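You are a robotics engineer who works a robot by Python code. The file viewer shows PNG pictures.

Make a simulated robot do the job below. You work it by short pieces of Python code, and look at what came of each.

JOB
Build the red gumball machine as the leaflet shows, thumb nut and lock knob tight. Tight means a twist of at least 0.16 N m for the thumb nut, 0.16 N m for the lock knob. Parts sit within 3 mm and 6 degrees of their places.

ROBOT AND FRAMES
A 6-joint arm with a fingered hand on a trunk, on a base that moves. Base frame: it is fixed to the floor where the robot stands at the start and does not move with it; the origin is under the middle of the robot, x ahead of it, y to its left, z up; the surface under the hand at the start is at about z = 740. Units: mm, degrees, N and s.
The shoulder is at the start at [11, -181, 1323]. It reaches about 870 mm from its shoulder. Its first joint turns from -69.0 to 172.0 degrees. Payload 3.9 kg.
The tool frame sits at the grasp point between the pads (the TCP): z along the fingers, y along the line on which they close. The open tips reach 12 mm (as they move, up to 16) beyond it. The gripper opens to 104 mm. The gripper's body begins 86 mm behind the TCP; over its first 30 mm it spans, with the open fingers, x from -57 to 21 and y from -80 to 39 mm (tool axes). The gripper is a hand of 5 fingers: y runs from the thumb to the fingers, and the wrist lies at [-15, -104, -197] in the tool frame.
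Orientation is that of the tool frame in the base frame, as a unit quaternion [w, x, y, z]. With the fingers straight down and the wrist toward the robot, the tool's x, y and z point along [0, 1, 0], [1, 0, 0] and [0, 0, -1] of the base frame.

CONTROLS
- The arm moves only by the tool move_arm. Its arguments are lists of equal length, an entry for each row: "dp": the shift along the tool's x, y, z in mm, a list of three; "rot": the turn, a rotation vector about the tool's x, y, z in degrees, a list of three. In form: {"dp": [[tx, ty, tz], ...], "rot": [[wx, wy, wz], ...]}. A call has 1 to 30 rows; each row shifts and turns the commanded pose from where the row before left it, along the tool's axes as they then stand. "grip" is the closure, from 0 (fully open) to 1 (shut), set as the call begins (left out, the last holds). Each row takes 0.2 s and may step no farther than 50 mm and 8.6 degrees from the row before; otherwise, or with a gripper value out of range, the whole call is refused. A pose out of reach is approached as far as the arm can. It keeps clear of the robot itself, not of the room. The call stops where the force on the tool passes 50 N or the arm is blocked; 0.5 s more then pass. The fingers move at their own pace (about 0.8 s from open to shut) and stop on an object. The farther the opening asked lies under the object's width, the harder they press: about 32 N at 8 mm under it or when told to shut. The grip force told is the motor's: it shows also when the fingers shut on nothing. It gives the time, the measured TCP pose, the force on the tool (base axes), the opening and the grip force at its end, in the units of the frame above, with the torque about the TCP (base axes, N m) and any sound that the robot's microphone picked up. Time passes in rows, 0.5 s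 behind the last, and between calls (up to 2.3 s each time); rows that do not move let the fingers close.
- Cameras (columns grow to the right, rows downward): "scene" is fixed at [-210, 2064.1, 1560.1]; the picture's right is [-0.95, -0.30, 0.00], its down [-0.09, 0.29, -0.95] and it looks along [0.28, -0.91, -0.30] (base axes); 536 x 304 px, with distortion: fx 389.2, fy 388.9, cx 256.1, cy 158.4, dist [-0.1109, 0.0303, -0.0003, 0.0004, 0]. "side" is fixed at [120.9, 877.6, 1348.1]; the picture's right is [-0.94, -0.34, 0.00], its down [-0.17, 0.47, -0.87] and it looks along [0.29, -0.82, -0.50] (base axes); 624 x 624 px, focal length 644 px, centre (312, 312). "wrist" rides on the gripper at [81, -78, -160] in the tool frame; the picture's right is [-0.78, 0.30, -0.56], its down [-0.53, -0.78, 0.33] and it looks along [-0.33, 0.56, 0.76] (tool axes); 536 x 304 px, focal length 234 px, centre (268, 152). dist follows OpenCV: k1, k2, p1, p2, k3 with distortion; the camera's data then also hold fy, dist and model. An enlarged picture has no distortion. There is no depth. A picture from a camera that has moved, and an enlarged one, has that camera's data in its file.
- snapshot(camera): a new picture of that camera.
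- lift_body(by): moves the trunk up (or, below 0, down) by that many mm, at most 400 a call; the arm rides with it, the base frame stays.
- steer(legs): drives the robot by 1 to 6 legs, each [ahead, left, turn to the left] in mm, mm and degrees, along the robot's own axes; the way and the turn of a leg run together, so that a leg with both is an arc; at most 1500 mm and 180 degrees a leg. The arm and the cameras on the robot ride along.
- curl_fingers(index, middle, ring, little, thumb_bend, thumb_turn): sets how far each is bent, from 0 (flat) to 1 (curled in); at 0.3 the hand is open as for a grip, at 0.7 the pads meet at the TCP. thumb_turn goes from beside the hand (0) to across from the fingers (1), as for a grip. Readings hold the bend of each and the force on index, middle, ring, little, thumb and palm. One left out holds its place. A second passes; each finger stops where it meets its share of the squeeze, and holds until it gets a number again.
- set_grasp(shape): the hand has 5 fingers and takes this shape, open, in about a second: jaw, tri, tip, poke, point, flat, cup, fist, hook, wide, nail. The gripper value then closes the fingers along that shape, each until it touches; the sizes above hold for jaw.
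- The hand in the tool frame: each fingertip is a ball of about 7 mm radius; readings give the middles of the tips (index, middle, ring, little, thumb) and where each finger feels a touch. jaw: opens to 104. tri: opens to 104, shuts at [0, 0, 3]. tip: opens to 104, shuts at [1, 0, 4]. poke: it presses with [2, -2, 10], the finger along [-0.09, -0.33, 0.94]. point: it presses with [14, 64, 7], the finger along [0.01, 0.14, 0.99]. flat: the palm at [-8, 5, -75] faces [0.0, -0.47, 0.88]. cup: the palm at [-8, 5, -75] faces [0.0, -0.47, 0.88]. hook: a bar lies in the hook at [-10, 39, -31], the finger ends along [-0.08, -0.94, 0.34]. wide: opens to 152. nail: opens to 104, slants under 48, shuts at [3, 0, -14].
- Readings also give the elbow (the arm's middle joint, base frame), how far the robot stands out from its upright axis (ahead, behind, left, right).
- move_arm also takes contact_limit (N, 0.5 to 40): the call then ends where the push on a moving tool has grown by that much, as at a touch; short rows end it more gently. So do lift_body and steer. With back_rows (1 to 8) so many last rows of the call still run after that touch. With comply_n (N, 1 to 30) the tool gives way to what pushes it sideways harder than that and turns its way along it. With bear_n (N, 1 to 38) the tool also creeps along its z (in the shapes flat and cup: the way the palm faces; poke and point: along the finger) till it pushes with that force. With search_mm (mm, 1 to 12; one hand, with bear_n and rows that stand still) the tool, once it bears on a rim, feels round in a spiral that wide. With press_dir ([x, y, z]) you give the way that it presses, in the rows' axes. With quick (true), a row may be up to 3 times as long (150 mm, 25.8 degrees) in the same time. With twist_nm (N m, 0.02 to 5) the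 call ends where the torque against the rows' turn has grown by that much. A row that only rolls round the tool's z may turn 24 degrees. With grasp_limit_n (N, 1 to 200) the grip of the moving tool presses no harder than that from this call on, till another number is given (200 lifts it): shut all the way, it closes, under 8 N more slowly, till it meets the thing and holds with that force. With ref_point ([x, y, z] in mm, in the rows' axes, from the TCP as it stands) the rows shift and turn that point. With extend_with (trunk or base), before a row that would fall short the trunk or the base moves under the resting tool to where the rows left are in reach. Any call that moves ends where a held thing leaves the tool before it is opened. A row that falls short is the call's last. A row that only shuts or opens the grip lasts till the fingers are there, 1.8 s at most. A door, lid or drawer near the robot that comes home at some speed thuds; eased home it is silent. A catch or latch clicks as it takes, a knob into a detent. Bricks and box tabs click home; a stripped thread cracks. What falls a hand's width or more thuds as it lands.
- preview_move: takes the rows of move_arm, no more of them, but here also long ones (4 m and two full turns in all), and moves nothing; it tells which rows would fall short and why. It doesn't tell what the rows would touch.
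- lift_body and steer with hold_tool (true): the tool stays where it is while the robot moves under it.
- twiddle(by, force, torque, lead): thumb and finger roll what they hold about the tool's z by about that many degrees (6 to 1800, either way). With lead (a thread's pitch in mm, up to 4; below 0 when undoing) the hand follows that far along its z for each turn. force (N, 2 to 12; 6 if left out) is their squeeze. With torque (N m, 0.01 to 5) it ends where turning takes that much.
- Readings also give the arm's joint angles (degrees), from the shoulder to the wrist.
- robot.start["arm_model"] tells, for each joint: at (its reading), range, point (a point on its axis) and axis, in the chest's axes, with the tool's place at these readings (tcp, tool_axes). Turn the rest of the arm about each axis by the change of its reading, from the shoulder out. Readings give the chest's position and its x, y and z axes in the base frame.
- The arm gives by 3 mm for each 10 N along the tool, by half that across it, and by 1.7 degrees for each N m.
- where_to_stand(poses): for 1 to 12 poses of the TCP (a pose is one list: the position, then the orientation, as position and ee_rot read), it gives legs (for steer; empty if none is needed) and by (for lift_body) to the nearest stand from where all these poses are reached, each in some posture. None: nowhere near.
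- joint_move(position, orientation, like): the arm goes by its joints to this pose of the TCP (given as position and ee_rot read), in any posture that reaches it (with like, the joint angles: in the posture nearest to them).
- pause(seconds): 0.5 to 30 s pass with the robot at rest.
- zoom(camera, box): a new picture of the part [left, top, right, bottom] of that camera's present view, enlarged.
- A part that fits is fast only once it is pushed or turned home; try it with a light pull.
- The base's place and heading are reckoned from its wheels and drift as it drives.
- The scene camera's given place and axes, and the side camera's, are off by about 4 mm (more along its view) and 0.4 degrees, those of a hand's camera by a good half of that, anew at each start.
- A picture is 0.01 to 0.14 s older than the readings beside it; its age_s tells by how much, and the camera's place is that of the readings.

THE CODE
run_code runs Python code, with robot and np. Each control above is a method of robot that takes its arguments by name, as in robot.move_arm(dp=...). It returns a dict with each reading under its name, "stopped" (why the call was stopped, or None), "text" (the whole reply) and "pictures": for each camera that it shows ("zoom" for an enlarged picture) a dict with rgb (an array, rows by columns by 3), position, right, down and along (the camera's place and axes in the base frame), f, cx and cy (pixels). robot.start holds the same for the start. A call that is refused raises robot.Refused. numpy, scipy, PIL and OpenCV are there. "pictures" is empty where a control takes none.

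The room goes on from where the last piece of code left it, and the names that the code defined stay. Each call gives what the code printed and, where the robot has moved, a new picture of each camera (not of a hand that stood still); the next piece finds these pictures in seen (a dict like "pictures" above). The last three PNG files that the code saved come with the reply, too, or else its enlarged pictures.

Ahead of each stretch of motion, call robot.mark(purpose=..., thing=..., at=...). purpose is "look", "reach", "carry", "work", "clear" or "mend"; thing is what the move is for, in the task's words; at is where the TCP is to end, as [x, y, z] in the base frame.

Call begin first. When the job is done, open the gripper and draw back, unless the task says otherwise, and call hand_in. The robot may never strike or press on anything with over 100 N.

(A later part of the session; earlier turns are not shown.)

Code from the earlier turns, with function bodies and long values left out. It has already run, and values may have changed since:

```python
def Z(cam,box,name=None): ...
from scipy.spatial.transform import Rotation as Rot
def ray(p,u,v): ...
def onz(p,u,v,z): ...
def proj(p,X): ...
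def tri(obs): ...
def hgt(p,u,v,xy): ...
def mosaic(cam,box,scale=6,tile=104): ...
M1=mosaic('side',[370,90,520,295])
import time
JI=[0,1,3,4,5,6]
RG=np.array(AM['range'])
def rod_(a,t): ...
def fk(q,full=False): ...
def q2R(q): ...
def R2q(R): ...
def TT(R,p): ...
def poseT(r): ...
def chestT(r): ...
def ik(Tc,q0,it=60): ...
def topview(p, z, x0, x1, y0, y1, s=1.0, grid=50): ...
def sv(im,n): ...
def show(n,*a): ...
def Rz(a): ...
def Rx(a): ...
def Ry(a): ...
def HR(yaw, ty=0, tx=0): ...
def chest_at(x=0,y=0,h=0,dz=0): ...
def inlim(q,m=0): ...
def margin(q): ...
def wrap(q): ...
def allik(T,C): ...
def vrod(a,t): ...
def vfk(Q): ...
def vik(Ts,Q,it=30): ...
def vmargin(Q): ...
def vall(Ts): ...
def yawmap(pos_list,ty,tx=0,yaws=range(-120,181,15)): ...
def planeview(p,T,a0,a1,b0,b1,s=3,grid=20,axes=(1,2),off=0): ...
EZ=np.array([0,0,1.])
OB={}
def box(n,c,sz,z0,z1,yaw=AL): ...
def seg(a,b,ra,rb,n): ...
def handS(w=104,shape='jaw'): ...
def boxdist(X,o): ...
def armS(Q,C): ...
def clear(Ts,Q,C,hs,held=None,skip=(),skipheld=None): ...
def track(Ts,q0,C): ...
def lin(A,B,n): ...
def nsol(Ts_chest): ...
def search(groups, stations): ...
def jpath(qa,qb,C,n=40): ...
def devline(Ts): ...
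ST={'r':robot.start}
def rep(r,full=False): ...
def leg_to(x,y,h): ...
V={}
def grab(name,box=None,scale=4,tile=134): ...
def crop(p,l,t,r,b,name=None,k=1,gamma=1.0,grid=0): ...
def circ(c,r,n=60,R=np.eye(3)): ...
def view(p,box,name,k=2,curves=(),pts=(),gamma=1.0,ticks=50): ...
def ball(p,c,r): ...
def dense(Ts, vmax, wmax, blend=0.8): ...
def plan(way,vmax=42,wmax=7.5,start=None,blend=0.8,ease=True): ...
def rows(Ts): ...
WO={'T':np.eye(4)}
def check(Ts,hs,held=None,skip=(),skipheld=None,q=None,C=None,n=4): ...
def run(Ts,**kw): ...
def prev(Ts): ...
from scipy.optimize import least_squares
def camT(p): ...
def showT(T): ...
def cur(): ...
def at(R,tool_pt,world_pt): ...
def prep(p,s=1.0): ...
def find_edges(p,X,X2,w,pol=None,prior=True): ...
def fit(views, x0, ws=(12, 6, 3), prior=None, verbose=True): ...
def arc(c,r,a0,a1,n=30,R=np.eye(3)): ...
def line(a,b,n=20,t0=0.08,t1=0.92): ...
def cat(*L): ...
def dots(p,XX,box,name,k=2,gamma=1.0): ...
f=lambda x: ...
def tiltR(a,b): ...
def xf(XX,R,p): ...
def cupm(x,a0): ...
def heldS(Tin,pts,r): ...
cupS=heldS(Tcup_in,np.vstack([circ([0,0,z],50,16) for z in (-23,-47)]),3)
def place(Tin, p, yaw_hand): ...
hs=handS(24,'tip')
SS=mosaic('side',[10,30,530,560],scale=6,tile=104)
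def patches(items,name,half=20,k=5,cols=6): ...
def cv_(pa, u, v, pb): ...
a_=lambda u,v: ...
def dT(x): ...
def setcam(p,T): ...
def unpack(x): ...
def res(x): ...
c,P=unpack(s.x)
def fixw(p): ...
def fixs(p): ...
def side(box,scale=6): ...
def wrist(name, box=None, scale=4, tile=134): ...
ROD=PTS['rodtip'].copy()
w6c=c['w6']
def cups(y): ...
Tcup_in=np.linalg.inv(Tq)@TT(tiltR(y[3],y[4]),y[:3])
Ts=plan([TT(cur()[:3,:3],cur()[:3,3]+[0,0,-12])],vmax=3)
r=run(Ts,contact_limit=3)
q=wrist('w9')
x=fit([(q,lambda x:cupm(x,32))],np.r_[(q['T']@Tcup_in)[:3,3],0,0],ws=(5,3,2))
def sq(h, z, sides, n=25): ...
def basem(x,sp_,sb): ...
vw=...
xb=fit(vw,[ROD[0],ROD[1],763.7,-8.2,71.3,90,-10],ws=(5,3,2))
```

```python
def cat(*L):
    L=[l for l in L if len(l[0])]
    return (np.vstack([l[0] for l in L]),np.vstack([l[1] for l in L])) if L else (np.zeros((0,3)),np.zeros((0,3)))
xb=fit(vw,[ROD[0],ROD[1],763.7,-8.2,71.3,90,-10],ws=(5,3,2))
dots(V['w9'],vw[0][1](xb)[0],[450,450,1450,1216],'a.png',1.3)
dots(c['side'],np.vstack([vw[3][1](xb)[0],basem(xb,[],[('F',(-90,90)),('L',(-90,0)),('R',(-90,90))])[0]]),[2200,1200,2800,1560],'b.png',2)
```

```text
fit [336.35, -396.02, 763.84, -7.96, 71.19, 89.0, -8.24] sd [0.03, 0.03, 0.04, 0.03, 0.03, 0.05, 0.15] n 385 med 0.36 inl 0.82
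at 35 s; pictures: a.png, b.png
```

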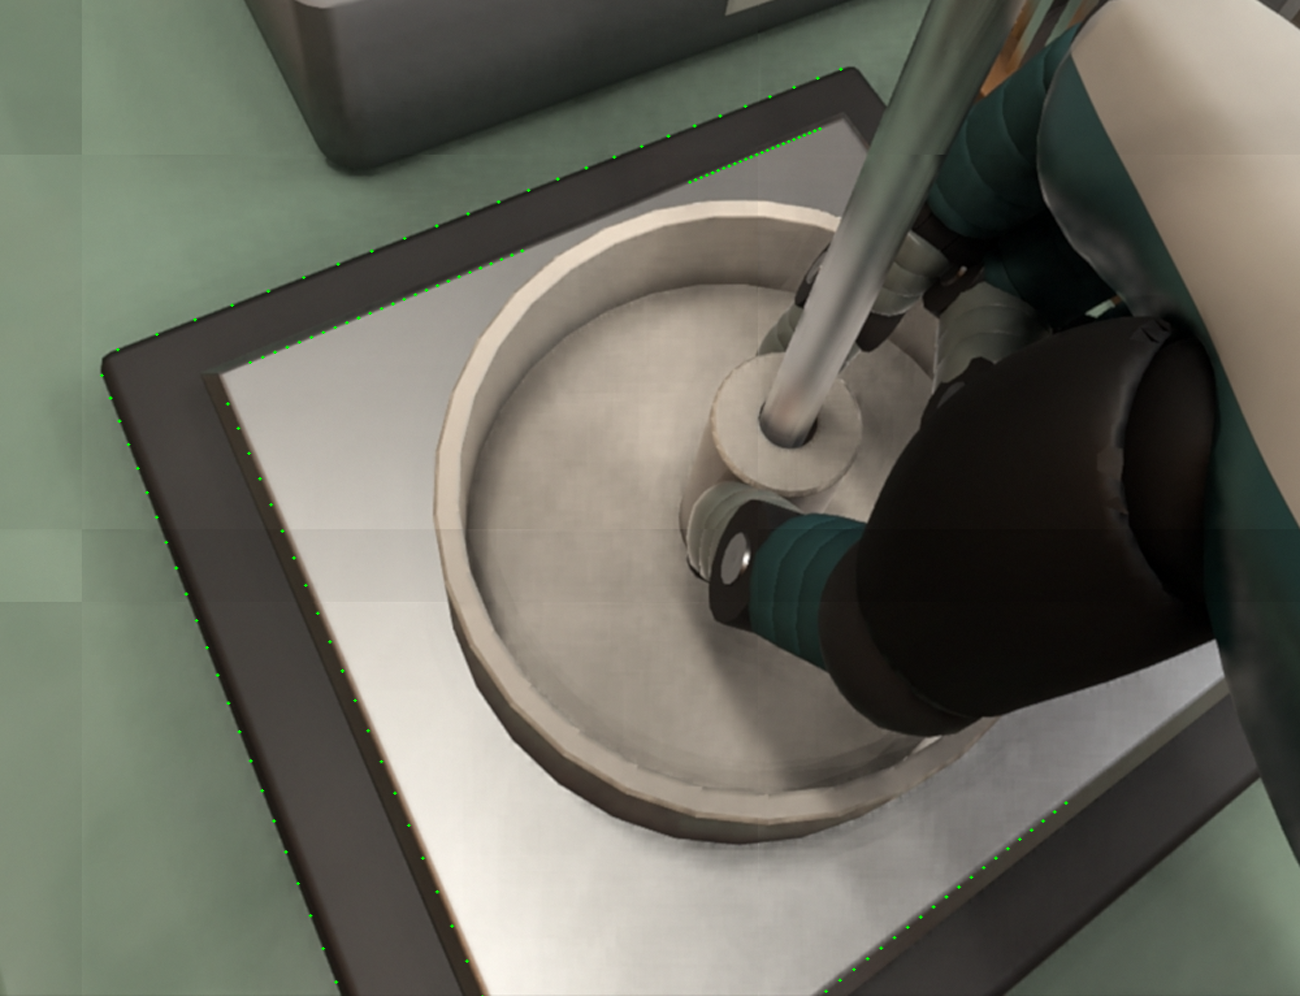

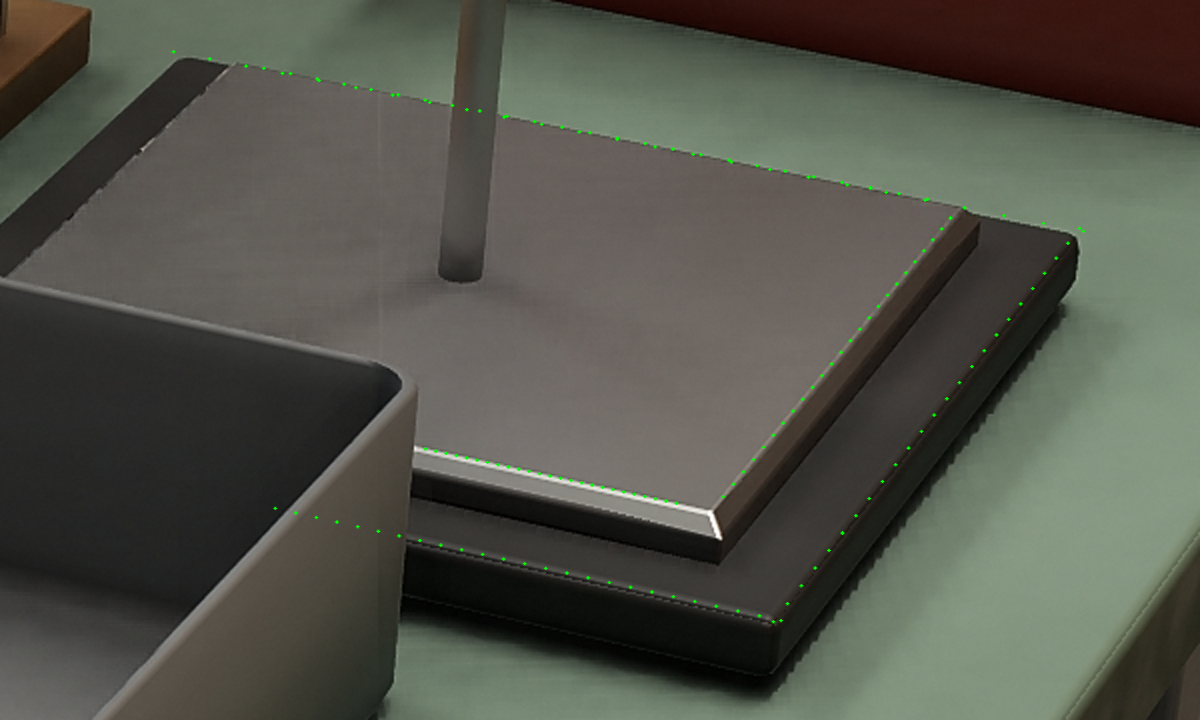

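```python
BASE=xb.copy();AL=BASE[3];EX=Rz(AL)[:,0];EY=Rz(AL)[:,1];CEN=np.array([336.2,-396.2,0])
def bodym(x,outer,inner,R=None):
    # frame: centre of the top rim; 'B' (+x) is the slotted wall
    return xf(cat(sq(x[4],0,outer),sq(x[5],0,inner)),Rz(x[3]),x[:3])
cs=c['side']
for n,(u,v) in [('NL',(707,614)),('NR',(812,498)),('FR',(441,442))]: print(n,onz(cs,*cv_(M1,u,v,SS),861.5))
print(onz(c['w1'],563,1104,861.5),onz(c['w1'],1127,1175,861.5))
vw=[(cs,lambda x:bodym(x,[('F',(-70,70)),('R',(-70,70))],[('L',(-70,60)),('F',(-70,70))])),
    (c['w1'],lambda x:bodym(x,[('B',(38,75)),('B',(-75,-38)),('L',(55,72))],[])),
    (c['w2'],lambda x:bodym(x,[('B',(38,75)),('L',(0,72))],[('L',(0,70))])),
    (c['w5'],lambda x:bodym(x,[('B',(38,75)),('B',(-75,-38)),('L',(0,72))],[('L',(0,70))]))]
xB=fit(vw,[280,-650,861.5,-8.5,79,75],ws=(10,5,3,2))
dots(c['w5'],vw[3][1](xB)[0],[0,850,1100,1216],'a.png',1.3)
dots(cs,vw[0][1](xB)[0],[2450,760,3000,1260],'b.png',2)
```

```text
NL [ 213.6 -556.7  861.5]
NR [ 190.3 -712.9  861.5]
FR [ 344.1 -737.5  861.5]
[ 370.6 -583.8  861.5] [ 347.  -740.3  861.5]
fit [280.22, -649.21, 859.35, -8.47, 78.83, 74.13] sd [0.04, 0.05, 0.05, 0.02, 0.03, 0.05] n 305 med 0.26 inl 0.87
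at 35 s; pictures: a.png, b.png
```

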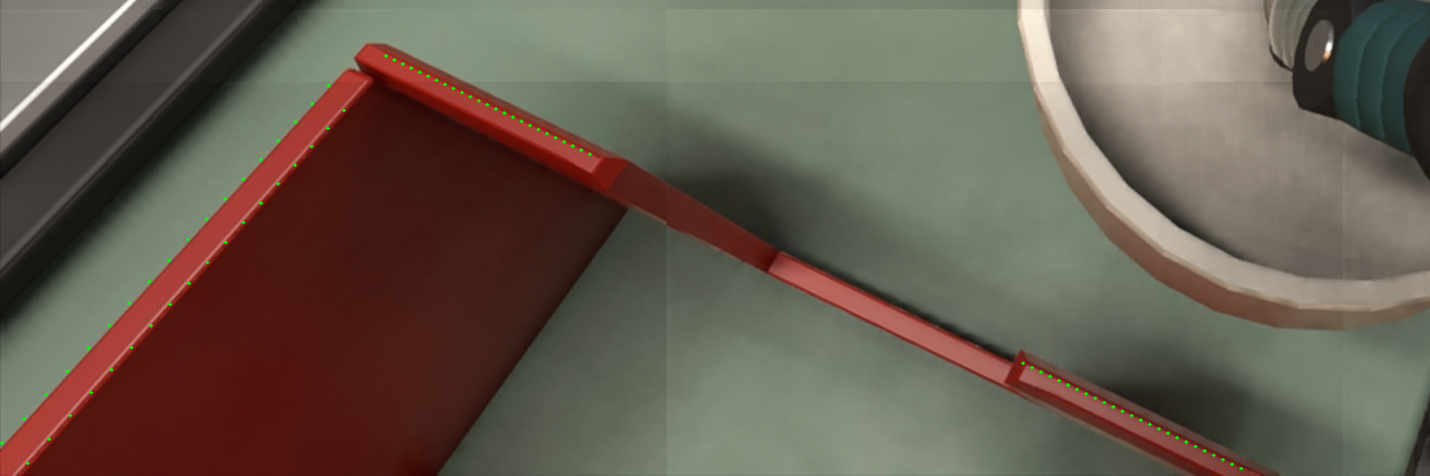

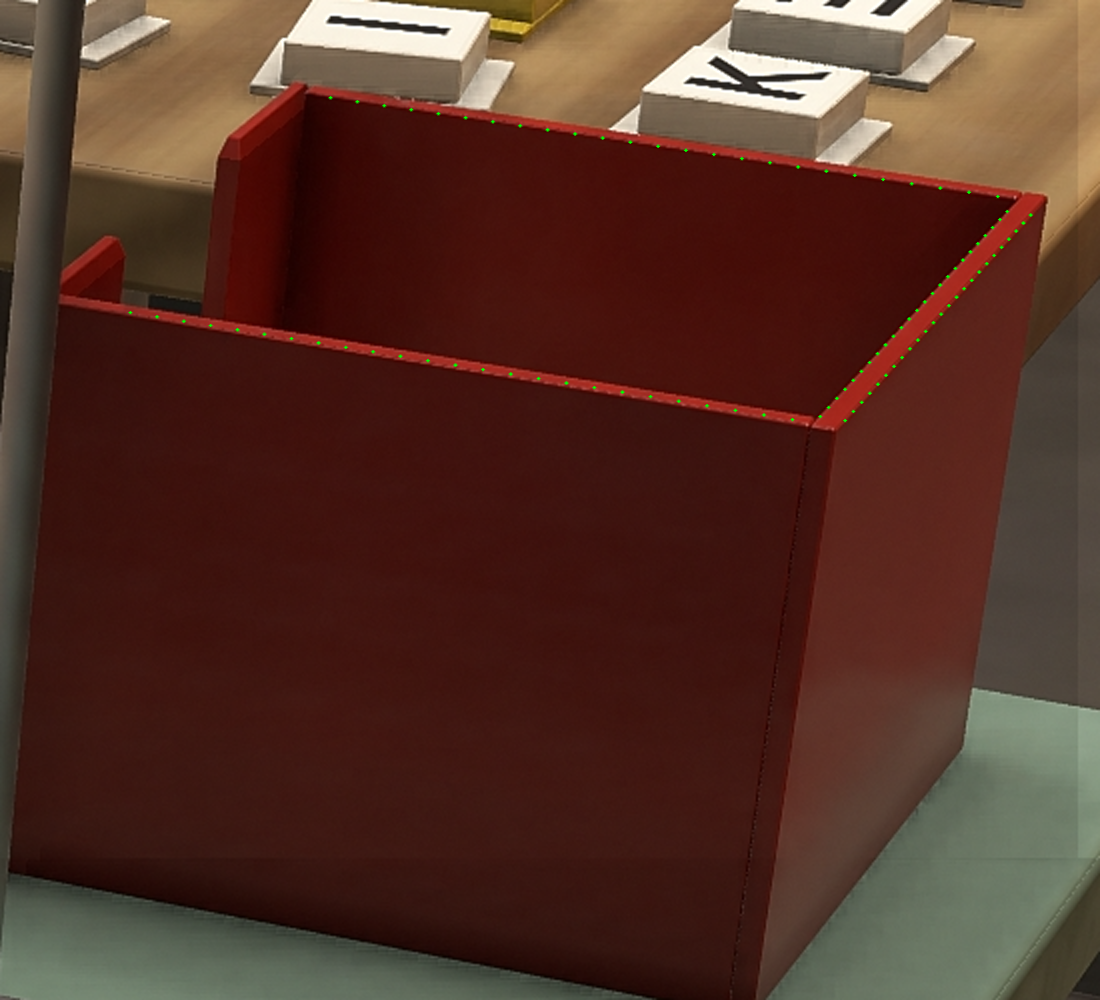

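```python
Cref=chestT(ST['r']);bx,by,bh=ST['r']['robot x, y, heading']
Crel=np.linalg.inv(TT(Rz(bh),[bx,by,0]))@Cref   # chest in the robot's own frame, trunk at the top
def chest_at(x,y,h,dz=0): return TT(Rz(h),[x,y,dz])@Crel
DSEED=np.array([[20,40,0,80,70,-70,-20],[20,20,0,80,-30,-70,80]],float)
def nsol(Ts_chest):
    n=len(Ts_chest);k=len(DSEED)
    Q,e=vik(np.repeat(Ts_chest,k,0),np.tile(DSEED,(n,1)),it=22)
    mm=np.minimum.reduce([vmargin(Q),Q[:,3]-20,-Q[:,5]-8,(85-Q[:,1])])
    m=np.where(e<0.5,mm,-99).reshape(n,k);j=m.argmax(1)
    return Q.reshape(n,k,7)[np.arange(n),j],m.max(1)
def edge_dist(x,y): return (np.array([262.,0,0])-[x,y,0])@EX
def grid(xs,ys,hs_,dzs=(0,)): return [(x,y,h,dz) for x in xs for y in ys for h in hs_ for dz in dzs if edge_dist(x,y)>=268]
def marg(poses,st): return search({'a':[poses]},st)['a'][:,0]
def best(poses,st,near=None,n=8,mmin=12):
    m=marg(poses,st);S=np.array(st,float)
    if near is None: o=np.argsort(-m)
    else:
        cost=np.linalg.norm(S[:,:2]-near[:2],axis=1)+5*np.abs(S[:,2]-near[2])+np.abs(S[:,3]-near[3])*1.0+100*(np.abs(S[:,3]-near[3])>1)+1e4*(m<mmin)-m*3;o=np.argsort(cost)
    print([(st[i],round(m[i])) for i in o[:n]]);return m
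pb=CEN+77.2*EY
bodyplace=[TT(HR(AL-90,0,14),[pb[0],pb[1],z]) for z in (1160,980,815)]
st=grid(range(-300,41,50),range(-200,351,50),range(-60,11,10));print(len(st))
t=time.time();m=best(bodyplace,st);m=best(bodyplace,st,near=np.array([-166,-374,20,0]),mmin=8);print(time.time()-t)
pf=CEN-77.2*EX
m2=best([TT(HR(AL),[pf[0],pf[1],z]) for z in (940,810)],st)
m3=best([TT(HR(AL-90,25),[CEN[0],CEN[1],z]) for z in (1130,1000,905)],st)
mm=np.minimum(np.minimum(m,m2),m3);print([(st[i],round(mm[i])) for i in np.argsort(-mm)[:8]])
```

```text
624
[((0, 200, -30, 0), 11), ((0, 250, -20, 0), 11), ((-50, 150, -20, 0), 11), ((0, 200, -20, 0), 9), ((0, 150, -20, 0), 8), ((-50, 250, -10, 0), 7), ((0, 100, -20, 0), 7), ((-50, 100, -20, 0), 7)]
[((-50, 150, -20, 0), 11), ((0, 150, -20, 0), 8), ((0, 200, -20, 0), 9), ((0, 250, -20, 0), 11), ((0, 200, -30, 0), 11), ((-150, -200, 10, 0), -11), ((-100, -200, 10, 0), -10), ((-50, -200, 10, 0), -8)]
1.5004465579986572
[((-50, 150, -20, 0), 44), ((-100, 150, -20, 0), 44), ((-50, 200, -20, 0), 43), ((0, 200, -30, 0), 42), ((-150, 100, -10, 0), 42), ((-150, 50, -10, 0), 42), ((-250, 0, 0, 0), 41), ((0, 150, -30, 0), 40)]
[((-50, 300, -10, 0), 29), ((0, 300, -20, 0), 28), ((-150, 250, 0, 0), 27), ((0, 250, -30, 0), 27), ((-150, 150, -20, 0), 26), ((-50, 200, -30, 0), 26), ((-100, 200, -20, 0), 26), ((-50, 250, -20, 0), 26)]
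[((0, 200, -30, 0), 11), ((0, 250, -20, 0), 11), ((-50, 150, -20, 0), 11), ((0, 200, -20, 0), 9), ((0, 150, -20, 0), 8), ((-50, 250, -10, 0), 7), ((0, 100, -20, 0), 7), ((-50, 100, -20, 0), 7)]
at 35 s; pictures: none, as the robot has not moved
```

```python
SP_=(-35,160,-22,0);CP=chest_at(*SP_)
for T in bodyplace: print(nsol((np.linalg.inv(CP)@T)[None]))
box('base',CEN,(180,180),740,763.8,yaw=AL);box('cup',CEN,(100,100),763,795,yaw=AL);box('body',(279.5,-649),(160,160),740,861,yaw=-8.4)
box('holder',(472,-420),(50,205),740,753)
eyb=Rz(-8.4)[:,1];pk=np.array([279.5,-649,0])-77.2*eyb
Tpick=at(HR(81.6,0,14),[-3,0,3.5],[pk[0],pk[1],799])
Tbody_in=np.linalg.inv(Tpick)@TT(Rz(-8.4),[279.5,-649,861])
def boxS(h,z0,z1,n=7,nz=4):
    P=[]
    for z in np.linspace(z0,z1,nz):
        for t in np.linspace(-h,h,n): P+=[[t,h,z],[t,-h,z],[h,t,z],[-h,t,z]]
    return np.array(P)
bodyS=heldS(Tbody_in,boxS(77.5,-118,-2,21,4),2.5)
T=cur();away=np.array([0.53,-0.85,0])
way=[TT(T[:3,:3],T[:3,3]+[0,0,22]),TT(T[:3,:3],T[:3,3]+35*away+[0,0,60]),TT(HR(50,15,5),[330,-540,935]),TT(Tpick[:3,:3],Tpick[:3,3]+[0,0,115])]
Ts=plan(way,blend=0.5);Q=check(Ts,handS(45,'tip'),skip=('cup',))
Ts2=plan([Tpick],start=Ts[-1]);Q2=check(Ts2,handS(40),skip=('body',),q=Q[-1])
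Trel=np.linalg.inv(CP)@TT(HR(AL-90,0,14),[pb[0],pb[1],1168]);TA=Cref@Trel;showT(TA);print(TA[:3,1])
ya=np.degrees(np.arctan2(TA[1,1],TA[0,1]));print(ya)
way=[TT(Tpick[:3,:3],Tpick[:3,3]+[0,0,60]),TT(HR(55,0,14),[330,-700,960]),TT(HR(10,0,14),[450,-620,1110]),TT(HR(-25,0,14),[500,-540,1165]),TA]
Ts3=plan(way,start=Tpick);Q3=check(Ts3,handS(4),bodyS,skip=('body',),q=Q2[-1]);print(Q3[:,JI].round())
```

```text
(array([[  42.8,   -9. ,    0. ,   83.4,  -59.3, -103.4,   53.8]]), array([11.6]))
(array([[ 28.2,  -7.9,   0. ,  71.6, -56.7, -87.3,  74.9]]), array([15.1]))
(array([[ 29.7,  -5.4,   0. ,  37.1, -60.5, -68.6, 102.9]]), array([17.1]))
rows 11 ikerr 0.0 margin 23 maxstep 20 min|q6| 48 qend [ -25.   77.   79.  141.  -61. -103.] [(8.3, 'h:rod', 0), (31.2, 'h:post3', 2), (33.9, 'h:post2', 2), (34.9, 'h:base', 0)]
rows 4 ikerr 0.0 margin 23 maxstep 11 min|q6| 61 qend [  -1.   51.   55.  110.  -76. -108.] [(46.9, 'h:table', 4), (142.6, 'a:body', 4), (197.6, 'h:leaflet', 4), (216.0, 'h:base', 4)]
[439.27, -469.9, 1168.0] [159.02, 49.44, 6.07]
[ 0.6 -0.8  0.2]
-55.46052788207904
rows 21 ikerr 62.6 margin -131 maxstep 44 min|q6| 3 qend [-48. 179.  83. 295.  56. -62.] [(0.5, 'p:table', 0), (35.5, 'p:leaflet', 11), (48.3, 'p:post3', 7), (51.3, 'h:table', 0)]
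[[  -1.   51.   55.  110.  -76. -108.]
 [  -6.   55.   61.  115.  -74. -104.]
 [ -14.   63.   72.  124.  -66.  -99.]
 [ -22.   72.   79.  135.  -54.  -95.]
 [ -29.   81.   84.  148.  -43.  -94.]
 [ -40.   94.   85.  174.  -34. -104.]
 [ -43.  103.   85.  197.  -27. -115.]
 [ -31.   99.   93.  174.  -14.  -89.]
 [ -32.  105.   92.  197.  -10. -101.]
 [ -30.  109.  101.  177.    3.  -72.]
 [ -31.  112.   97.  221.    6. -109.]
 [ -29.  114.   97.  237.   14. -118.]
 [ -34.  131.  101.  216.   19.  -76.]
 [ -37.  141.  100.  220.   23.  -64.]
 [ -40.  149.   98.  231.   26.  -63.]
 [ -42.  155.   94.  245.   28.  -65.]
 [ -43.  160.   90.  257.   32.  -69.]
 [ -45.  165.   88.  267.   37.  -68.]
 [ -45.  169.   87.  275.   42.  -66.]
 [ -46.  174.   86.  283.   48.  -65.]
 [ -47.  178.   84.  291.   53.  -63.]
 [ -48.  179.   83.  295.   56.  -62.]]
at 35 s; pictures: none, as the robot has not moved
```

```python
from scipy.sparse import lil_matrix
def optpath(Ta,qa,Tb,qb,C,hs,held=None,skip=(),level=False,n=14,cl=28,init=None,mj=14,cap=None):
    # poses in the odometry frame; returns inner poses + Tb
    W=WO['T'];Cw=W@C
    obs=[o for k,o in OB.items() if k not in skip]
    Qs=np.array(qa)+(np.array(qb)-qa)*np.linspace(0,1,n)[:,None] if init is None else init
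    up=[Ta[2,:3],Tb[2,:3]];UP=up[0]+(up[1]-up[0])*np.linspace(0,1,n)[:,None];UP/=np.linalg.norm(UP,axis=1,keepdims=True)
    S=hs[::1] if held is None else np.vstack([hs,held])
    Oc=np.array([o[0] for o in obs]);OR=np.array([o[1] for o in obs]);Oh=np.array([o[2] for o in obs])
    def node(Q):
        R,p,_,_=vfk(Q);R=Cw[:3,:3]@R;p=p@Cw[:3,:3].T+Cw[:3,3]
        X=np.einsum('nij,kj->nki',R,S[:,:3])+p[:,None];Xa,ra=armS(Q,Cw)
        X=np.concatenate([X,Xa],1);rr=np.r_[S[:,3],ra+8]
        D=np.stack([(boxdist(X,o)-rr).min(1) for o in obs],1)
        return R,p,D
    _,_,De=node(Qs[[0,-1]]);t=np.linspace(0,1,n)[:,None]
    need=np.minimum(cl,np.minimum(De[0]+t*n*14,De[1]+(1-t)*n*14))
    def feats(Q):
        R,p,D=node(Q)
        F=np.c_[p,R.reshape(-1,9)*170,Q[:,JI]*1.2]
        mg=np.minimum(Q[:,JI]-RG[JI,0],RG[JI,1]-Q[:,JI])
        pen=np.c_[np.maximum(0,mj-mg)*10,np.maximum(0,Q[:,1]-72)*10,np.maximum(0,Q[:,5]+24)*8,np.maximum(0,32-Q[:,3])*8,np.maximum(0,need-D)*6,(R[:,2,:]-UP)*(3000 if level else 60)]
        return F,pen
    def unp(x):
        Q=Qs.copy();Q[1:-1,JI]=x.reshape(-1,6);return Q
    def resv(F,pen): return np.r_[np.diff(F,axis=0).ravel()*0.6,np.diff(F,2,axis=0).ravel()*1.0,pen[1:-1].ravel()]
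    def res(x): return resv(*feats(unp(x)))
    def jac(x):
        Q=unp(x);F,pen=feats(Q);r0=resv(F,pen);J=np.zeros((len(r0),len(x)))
        for j,k in enumerate(JI):
            Q2=Q.copy();Q2[:,k]+=0.05;F2,p2=feats(Q2)
            for i in range(1,n-1):
                Fi=F.copy();Fi[i]=F2[i];pi=pen.copy();pi[i]=p2[i];J[:,(i-1)*6+j]=(resv(Fi,pi)-r0)/0.05
        return J
    s=least_squares(res,Qs[1:-1,JI].ravel(),jac,max_nfev=60,x_scale=5.0)
    Q=unp(s.x);R,p,_,_=vfk(Q);out=[C@TT(a,b) for a,b in zip(R,p)]
    # take the model's small error out, and level exactly
    Ea=np.linalg.inv(out[0])@Ta;Eb=np.linalg.inv(out[-1])@Tb;Es=[Ea]+lin(Ea,Eb,n-1);out=[a@e for a,e in zip(out,Es)]
    if level:
        for T,u in zip(out,UP):
            a=T[:3,:3]@u;ax=np.cross(a,EZ);T[:3,:3]=Rot.from_rotvec(ax).as_matrix()@T[:3,:3]
    return out[1:-1]+[Tb]
def qof(T,C=None,seed=None):
    C=chestT(ST['r']) if C is None else C
    if seed is not None: return ik(np.linalg.inv(C)@T,seed)[0]
    Q,m=nsol((np.linalg.inv(C)@T)[None])
    if m[0]<0: print('qof margin',m[0],Q[0])
    return Q[0]
def up(T,dz,d=(0,0,0)): return TT(T[:3,:3],T[:3,3]+np.array([0,0,dz])+np.array(d))
t=time.time();bodyS=heldS(Tbody_in,boxS(77.5,-118,-2,11,3),8)
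T1=up(Tpick,50)
w=optpath(T1,qof(T1),TA,qof(TA),Cref,handS(4),bodyS,skip=('body',),level=True);print(time.time()-t)
Ts3=plan([T1]+w,start=Tpick,blend=0.4);Q3=check(Ts3[2:],handS(4),bodyS,skip=('body',),q=qof(Ts3[2]))
for T,q_ in zip(Ts3[2:],Q3): print(T[:3,3].round(),round(np.degrees(np.arctan2(T[1,1],T[0,1]))),q_[JI].round())
```

```text
2.4924349784851074
rows 29 ikerr 0.0 margin 10 maxstep 22 min|q6| 22 qend [  44.   -9.   83.  -59. -104.   53.] [(-19.3, 'p:post3', 14), (-12.4, 'p:leaflet', 8), (-8.8, 'p:rod', 19), (-5.2, 'p:post2', 15)]
[ 268. -747.  851.] 77 [ -12.   62.   65.  124.  -69. -103.]
[ 273. -784.  851.] 70 [ -12.   63.   58.  128.  -68. -104.]
[ 279. -815.  850.] 62 [ -10.   63.   51.  131.  -67. -105.]
[ 288. -840.  849.] 55 [  -8.   63.   45.  132.  -66. -103.]
[ 306. -853.  846.] 48 [  -6.   62.   43.  132.  -62. -100.]
[ 333. -845.  842.] 40 [ -5.  61.  47. 130. -53. -93.]
[ 360. -814.  837.] 36 [ -6.  59.  55. 123. -44. -82.]
[ 385. -781.  831.] 31 [ -6.  55.  64. 110. -35. -67.]
[ 408. -747.  825.] 25 [ -4.  49.  70.  88. -29. -46.]
[ 404. -710.  826.] 23 [ -7.  45.  78.  66. -25. -25.]
[ 374. -683.  836.] 24 [-16.  45.  89.  55. -23. -12.]
[ 343. -657.  846.] 26 [-22.  45.  97.  43. -22.  -0.]
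[ 320. -627.  861.] 27 [-26.  44. 104.  34. -23.   8.]
[ 317. -593.  885.] 29 [-26.  42. 110.  29. -30.  11.]
[ 316. -559.  909.] 30 [-23.  39. 116.  27. -37.  10.]
[ 311. -526.  934.] 31 [-20.  34. 122.  25. -46.   9.]
[ 300. -497.  961.] 32 [-18.  28. 128.  23. -55.   7.]
[ 289. -469.  988.] 30 [-14.  18. 133.  16. -66.   4.]
[ 290. -469.  996.] 23 [-12.  10. 134.   7. -70.   5.]
[ 297. -482. 1002.] 15 [-11.   8. 133.  -0. -72.  10.]
[ 305. -496. 1007.] 8 [ -9.   7. 132.  -6. -73.  16.]
[ 315. -506. 1015.] 0 [ -6.   5. 130. -13. -76.  20.]
[ 329. -508. 1028.] -7 [ -1.   1. 127. -21. -80.  23.]
[ 344. -509. 1041.] -15 [  4.  -2. 123. -28. -83.  26.]
[ 360. -507. 1058.] -22 [ 10.  -4. 119. -35. -86.  30.]
[ 378. -501. 1079.] -29 [ 18.  -7. 113. -42. -90.  34.]
[ 396. -494. 1102.] -37 [ 25.  -8. 106. -49. -93.  39.]
[ 413. -485. 1128.] -44 [ 32.  -9.  98. -54. -97.  44.]
[ 431. -475. 1155.] -52 [  40.   -9.   89.  -58. -102.   50.]
[ 439. -470. 1168.] -55 [  44.   -9.   83.  -59. -104.   53.]
at 35 s; pictures: none, as the robot has not moved
```

```python
def viainit(qs,n):
    qs=np.array(qs);d=np.r_[0,np.cumsum(np.linalg.norm(np.diff(qs,axis=0),axis=1))];u=np.linspace(0,d[-1],n)
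    return np.stack([np.interp(u,d,qs[:,i]) for i in range(7)],1)
Rb=TT(Rz(bh),[bx,by,0])
for relv in [[(520,-400,1000,55),(560,-330,1170,45),(600,-300,1175,-10)],[(480,-430,1000,60),(540,-300,1180,60),(620,-300,1180,0)]]:
    qs=[qof(T1)]+[qof(Rb@TT(HR(v[3],0,14),v[:3])) for v in relv]+[qof(TA)];print(np.array(qs)[:,JI].round())
    w=optpath(T1,qs[0],TA,qs[-1],Cref,handS(4),bodyS,skip=('body',),level=True,init=viainit(qs,16),n=16)
    Ts3=plan([T1]+w,start=Tpick,blend=0.4);Q3=check(Ts3[2:],handS(4),bodyS,skip=('body',),q=qof(Ts3[2]))
    for T,q_ in list(zip(Ts3[2:],Q3))[::2]: print(T[:3,3].round(),round(np.degrees(np.arctan2(T[1,1],T[0,1]))),q_[JI].round())
```

```text
[[ -12.   61.   69.  121.  -70. -102.]
 [  31.   41.   70.   82.  -84.  -65.]
 [  42.   37.   91.   70.  -91.  -31.]
 [  40.    8.  100.    1.  -90.    8.]
 [  44.   -9.   83.  -59. -104.   53.]]
rows 24 ikerr 0.0 margin 11 maxstep 11 min|q6| 70 qend [  44.   -9.   83.  -59. -104.   53.] [(13.3, 'p:post3', 4), (25.5, 'p:leaflet', 8), (49.0, 'p:post2', 5), (53.3, 'p:table', 0)]
[ 277. -722.  861.] 81 [ -10.   61.   69.  120.  -70. -100.]
[ 337. -699.  913.] 78 [ -1.  61.  72. 114. -72. -87.]
[ 391. -671.  967.] 74 [ 10.  59.  74. 106. -73. -74.]
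[ 439. -635. 1023.] 68 [ 19.  55.  78.  96. -74. -59.]
[ 480. -592. 1080.] 58 [ 27.  50.  85.  81. -74. -40.]
[ 507. -552. 1122.] 43 [ 32.  42.  92.  60. -75. -19.]
[ 516. -526. 1140.] 29 [ 34.  32.  97.  38. -78.  -3.]
[ 513. -509. 1150.] 14 [ 35.  23. 100.  17. -84.   8.]
[ 503. -498. 1155.] -1 [ 36.  13. 100.  -3. -88.  16.]
[ 488. -490. 1159.] -15 [ 38.   4.  98. -22. -91.  24.]
[ 471. -483. 1163.] -30 [ 39.  -2.  94. -39. -94.  34.]
[ 453. -475. 1166.] -44 [ 42.  -7.  89. -52. -99.  44.]
[ 439. -470. 1168.] -55 [  44.   -9.   83.  -59. -104.   53.]
[[ -12.   61.   69.  121.  -70. -102.]
 [  28.   47.   69.   90.  -87.  -71.]
 [  45.   35.   90.   78. -100.  -39.]
 [  43.   12.   95.   12.  -88.    1.]
 [  44.   -9.   83.  -59. -104.   53.]]
rows 24 ikerr 0.0 margin 11 maxstep 11 min|q6| 71 qend [  44.   -9.   83.  -59. -104.   53.] [(15.3, 'p:post3', 4), (23.1, 'p:leaflet', 8), (52.8, 'p:post2', 5), (53.7, 'p:table', 0)]
[ 278. -721.  861.] 81 [ -10.   61.   69.  120.  -71. -100.]
[ 337. -699.  914.] 79 [  0.  60.  71. 114. -73. -88.]
[ 393. -672.  969.] 75 [ 11.  58.  73. 105. -75. -75.]
[ 442. -639. 1026.] 69 [ 22.  55.  76.  95. -77. -61.]
[ 485. -599. 1084.] 59 [ 30.  49.  81.  81. -76. -43.]
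[ 515. -560. 1126.] 44 [ 34.  42.  89.  61. -76. -22.]
[ 526. -533. 1144.] 29 [ 36.  33.  94.  40. -78.  -5.]
[ 523. -514. 1154.] 15 [ 37.  23.  98.  19. -83.   7.]
[ 511. -501. 1159.] 0 [ 38.  14.  98.  -2. -87.  16.]
[ 495. -491. 1163.] -15 [ 39.   5.  97. -21. -91.  24.]
[ 475. -483. 1165.] -30 [ 40.  -2.  93. -38. -94.  34.]
[ 455. -476. 1167.] -44 [ 42.  -7.  88. -52. -99.  45.]
[ 439. -470. 1168.] -55 [  44.   -9.   83.  -59. -104.   53.]
at 35 s; pictures: none, as the robot has not moved
```

```python
def hold(n,**kw): return rep(robot.move_arm(dp=[[0,0,0]]*n,rot=[[0,0,0]]*n,**kw))
T=cur();Tr=up(T,62,38*away);Tpre=up(Tpick,92)
w=optpath(Tr,qof(Tr),Tpre,qof(Tpre),Cref,handS(45,'tip'),n=10)
Ts=plan([up(T,22)]+[Tr]+w,blend=0.4);Q=check(Ts,handS(45,'tip'),skip=('cup',));print(Q[:,1].round());prev(Ts)
robot.mark(purpose='clear',thing='white cash cup',at=Tr[:3,3].tolist())
hold(1,grip=0.56)
robot.mark(purpose='reach',thing='red body',at=Tpick[:3,3].tolist())
Ts=plan([up(T,22)]+[Tr]+w,blend=0.4)
r=run(Ts)
r=rep(robot.set_grasp(shape='jaw'))
q=wrist('b1');crop(q,0,0,1500,1216,'a.png',0.8)
```

```text
rows 11 ikerr 0.0 margin 31 maxstep 15 min|q6| 59 qend [ -20.   71.   76.  133.  -65. -101.] [(8.3, 'h:rod', 0), (23.4, 'h:body', 10), (30.1, 'h:post3', 2), (32.5, 'h:post2', 2)]
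[11. 12. 17. 24. 32. 40. 48. 56. 62. 67. 70. 71.]
every row is in reach
fingertips at the last pose, as now bent (base frame): [[268.0, -710.0, 894.0], [271.0, -744.0, 951.0], [287.0, -750.0, 957.0], [299.0, -753.0, 962.0], [263.0, -740.0, 888.0]]
t36.7 stop: None pos [335.5, -396.8, 807.0] F [-0.8, -0.2, -0.2] M [-0.01, -0.02, 0.02] w 47.5 ff 0.1 q [6.9, 11.1, 0.0, 84.5, 42.9, -59.7, -13.2] base [-166.4, -374.2, 20.5]
t39.4 stop: None pos [268.0, -726.5, 893.9] F [0.2, 0.5, -0.5] M [-0.02, 0.03, -0.04] w 47.5 ff 0.0 q [-18.9, 69.8, 0.0, 75.5, 131.5, -65.2, -100.9] base [-166.4, -374.2, 20.5]
  err [ 3.1 -0.8 -0.3] [0.22, -0.19, 0.09]
t40.3 stop: None pos [268.4, -726.0, 893.4] F [0.1, 0.1, -0.1] M [0.0, 0.02, -0.03] w 94.2 ff 0.0 q [-18.7, 69.7, 0.0, 75.6, 131.2, -65.3, -100.6] base [-166.4, -374.2, 20.5]
at 45 s; pictures: scene, wrist, side, a.png
```

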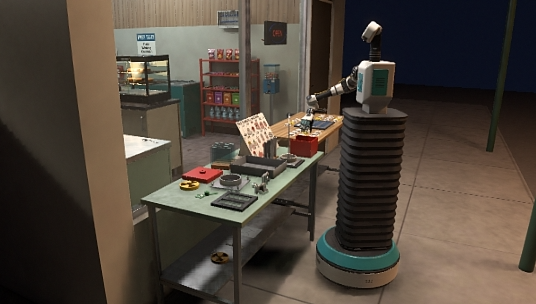

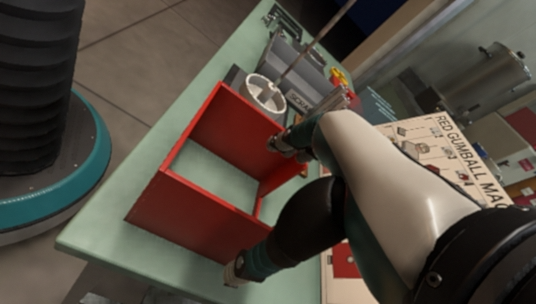

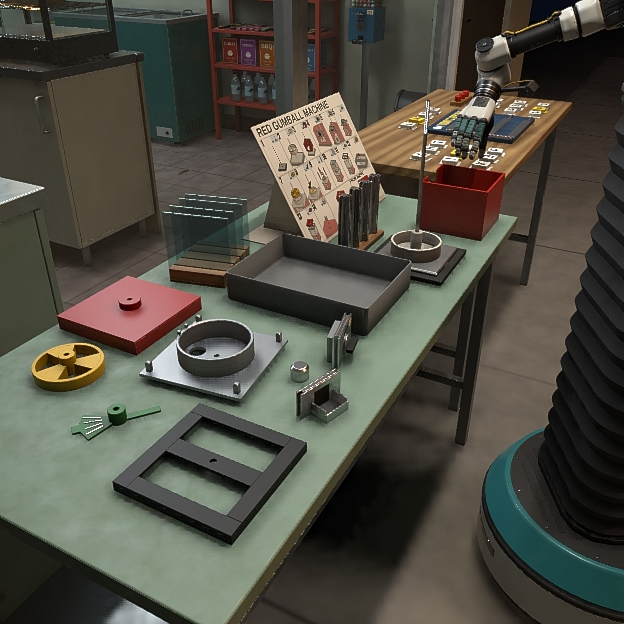

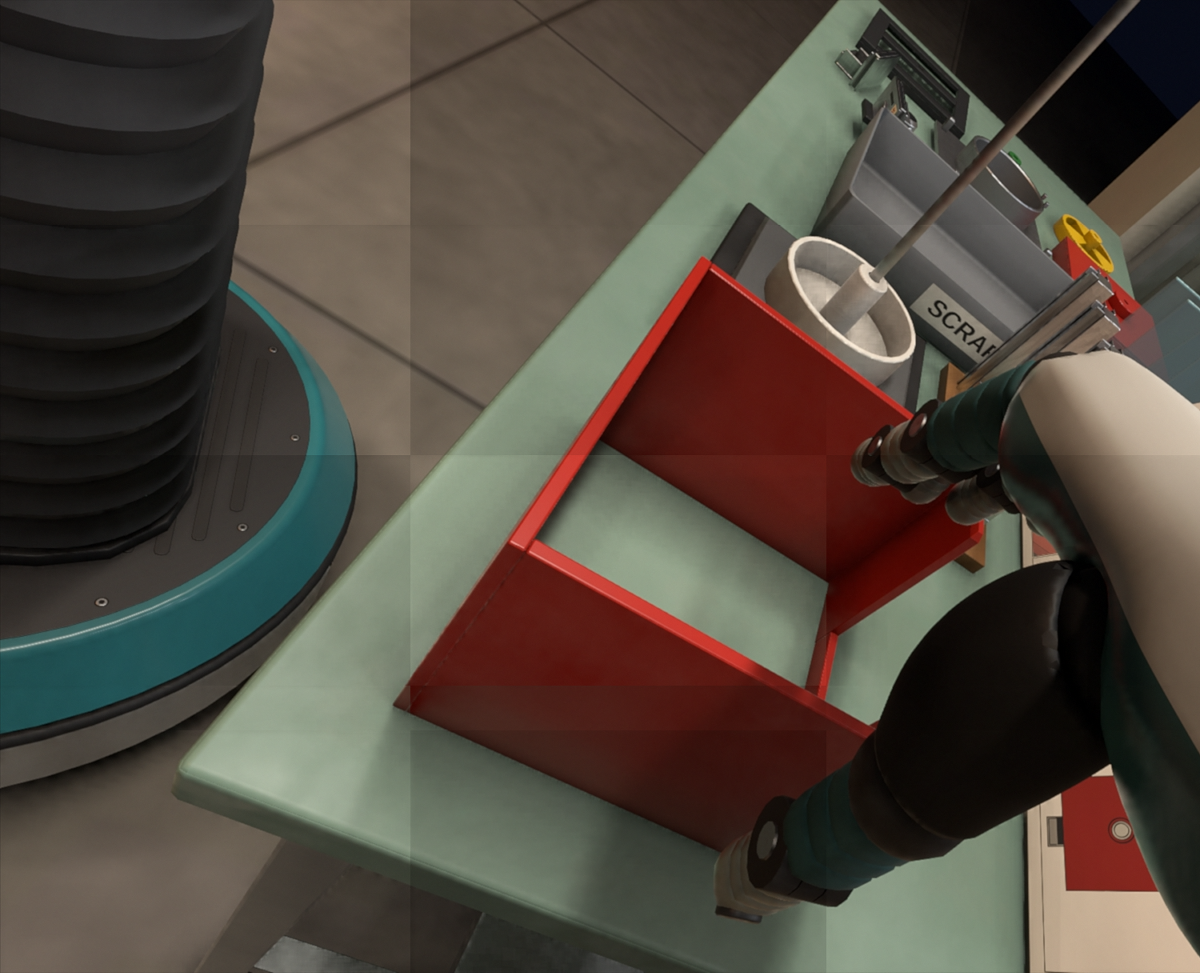

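```python
def bodyw(x,R=None):
    # edges seen by the wrist camera from the right wall; frame at the centre of the top rim
    ho,hi,H=BD
    L=cat(sq(ho,0,[('F',(-72,72)),('R',(-72,0))]),sq(hi,0,[('F',(-70,-5)),('R',(-70,-5))]),sq(ho,0,[('L',(-70,20))]),sq(hi,-H,[('L',(-15,65))]),sq(ho,-H,[('R',(-72,0))]))
    return xf(L,Rz(x[3])@tiltR(x[4],x[5]),x[:3])
BD=[79.5,75,119]
def f(x):
    BD[:]=x[4:7];return bodyw(np.r_[x[:4],0,0])
x=fit([(q,f)],[279.5,-649,860.5,-8.4,79.5,75,119],ws=(8,4,2),prior=[5,5,.5,2,.4,.4,1]);dots(q,f(x)[0],[450,280,1300,1100],'a.png',1.3)
xB=x.copy();eyb=Rz(x[3])[:,1];exb=Rz(x[3])[:,0];pk=np.r_[x[:2],0]-(x[4]+x[5])/2*eyb
Tpick=at(HR(90+x[3],0,14),[-3,0,3.5],[pk[0],pk[1],799]);showT(Tpick)
```

```text
fit [280.39, -650.96, 860.44, -8.43, 79.64, 74.77, 118.0] sd [0.23, 0.37, 0.35, 0.05, 0.17, 0.17, 0.27] n 182 med 0.25 inl 0.98
[265.98, -727.73, 802.4] [13.06, 177.17, 21.75]
at 45 s; pictures: a.png
```

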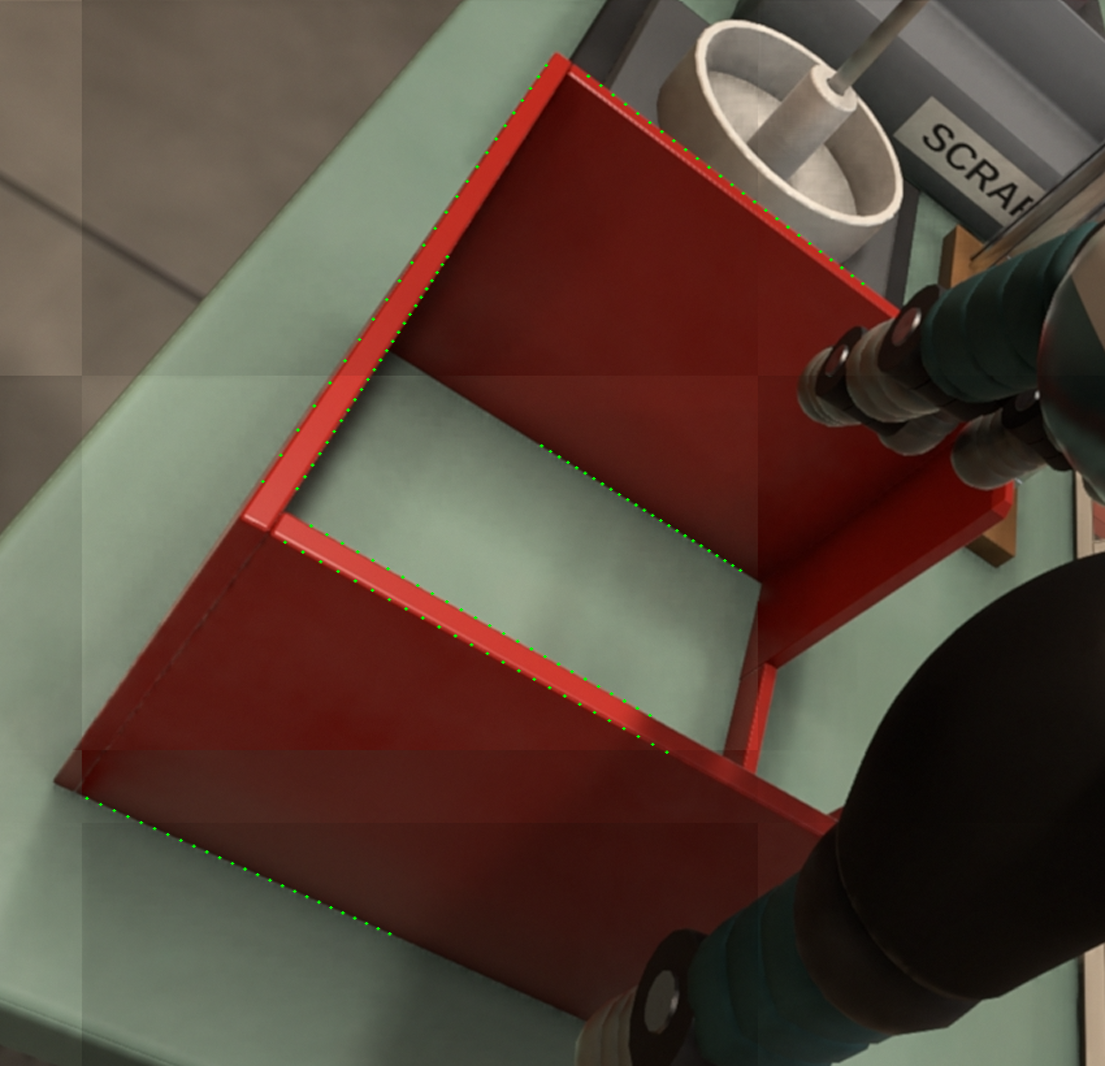

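```python
Ts=plan([up(Tpick,0.5)],vmax=24);check(Ts,handS(45),skip=('body',))
r=run(Ts,grip=0.6);print(r['fingertips'],r['finger forces'])
q=wrist('b2',[0,0,400,304]);BD=[79.6,74.8,118]
x=fit([(q,bodyw)],np.r_[xB[:4],0,0],ws=(8,4,2));dots(q,bodyw(x)[0],[200,0,1500,1216],'a.png',0.8)
print((np.linalg.inv(q['T'])@np.r_[x[:2]-77.2*eyb[:2],799,1]))
```

```text
rows 5 ikerr 0.0 margin 33 maxstep 6 min|q6| 66 qend [  -1.   51.   55.  110.  -77. -108.] [(46.8, 'h:table', 5), (144.1, 'a:body', 5), (197.0, 'h:leaflet', 5), (215.6, 'h:base', 5)]
t48.1 stop: None pos [263.4, -727.9, 803.4] F [0.2, -0.1, 0.4] M [-0.02, -0.02, 0.01] w 43.1 ff 0.1 q [-2.6, 51.8, 0.0, 56.6, 111.1, -75.6, -107.3] base [-166.4, -374.2, 20.5]
  err [-2.5 -0.4  0.6] [-0.21, -0.05, 0.31]
[[6.3, 27.1, 3.4], [-10.7, 27.5, 2.7], [-27.2, 29.2, 0.4], [-42.7, 31.7, -11.4], [0.1, -27.0, 2.4]] [0.0, 0.0, 0.0, 0.1, 0.0, 0.0]
fit [279.97, -652.05, 859.65, -8.26, -0.12, -0.0] sd [0.03, 0.07, 0.07, 0.04, 0.02, 0.07] n 150 med 0.23 inl 0.92
[-5.2 -0.6  4.5  1. ]
at 48 s; pictures: scene, wrist, side, a.png
```

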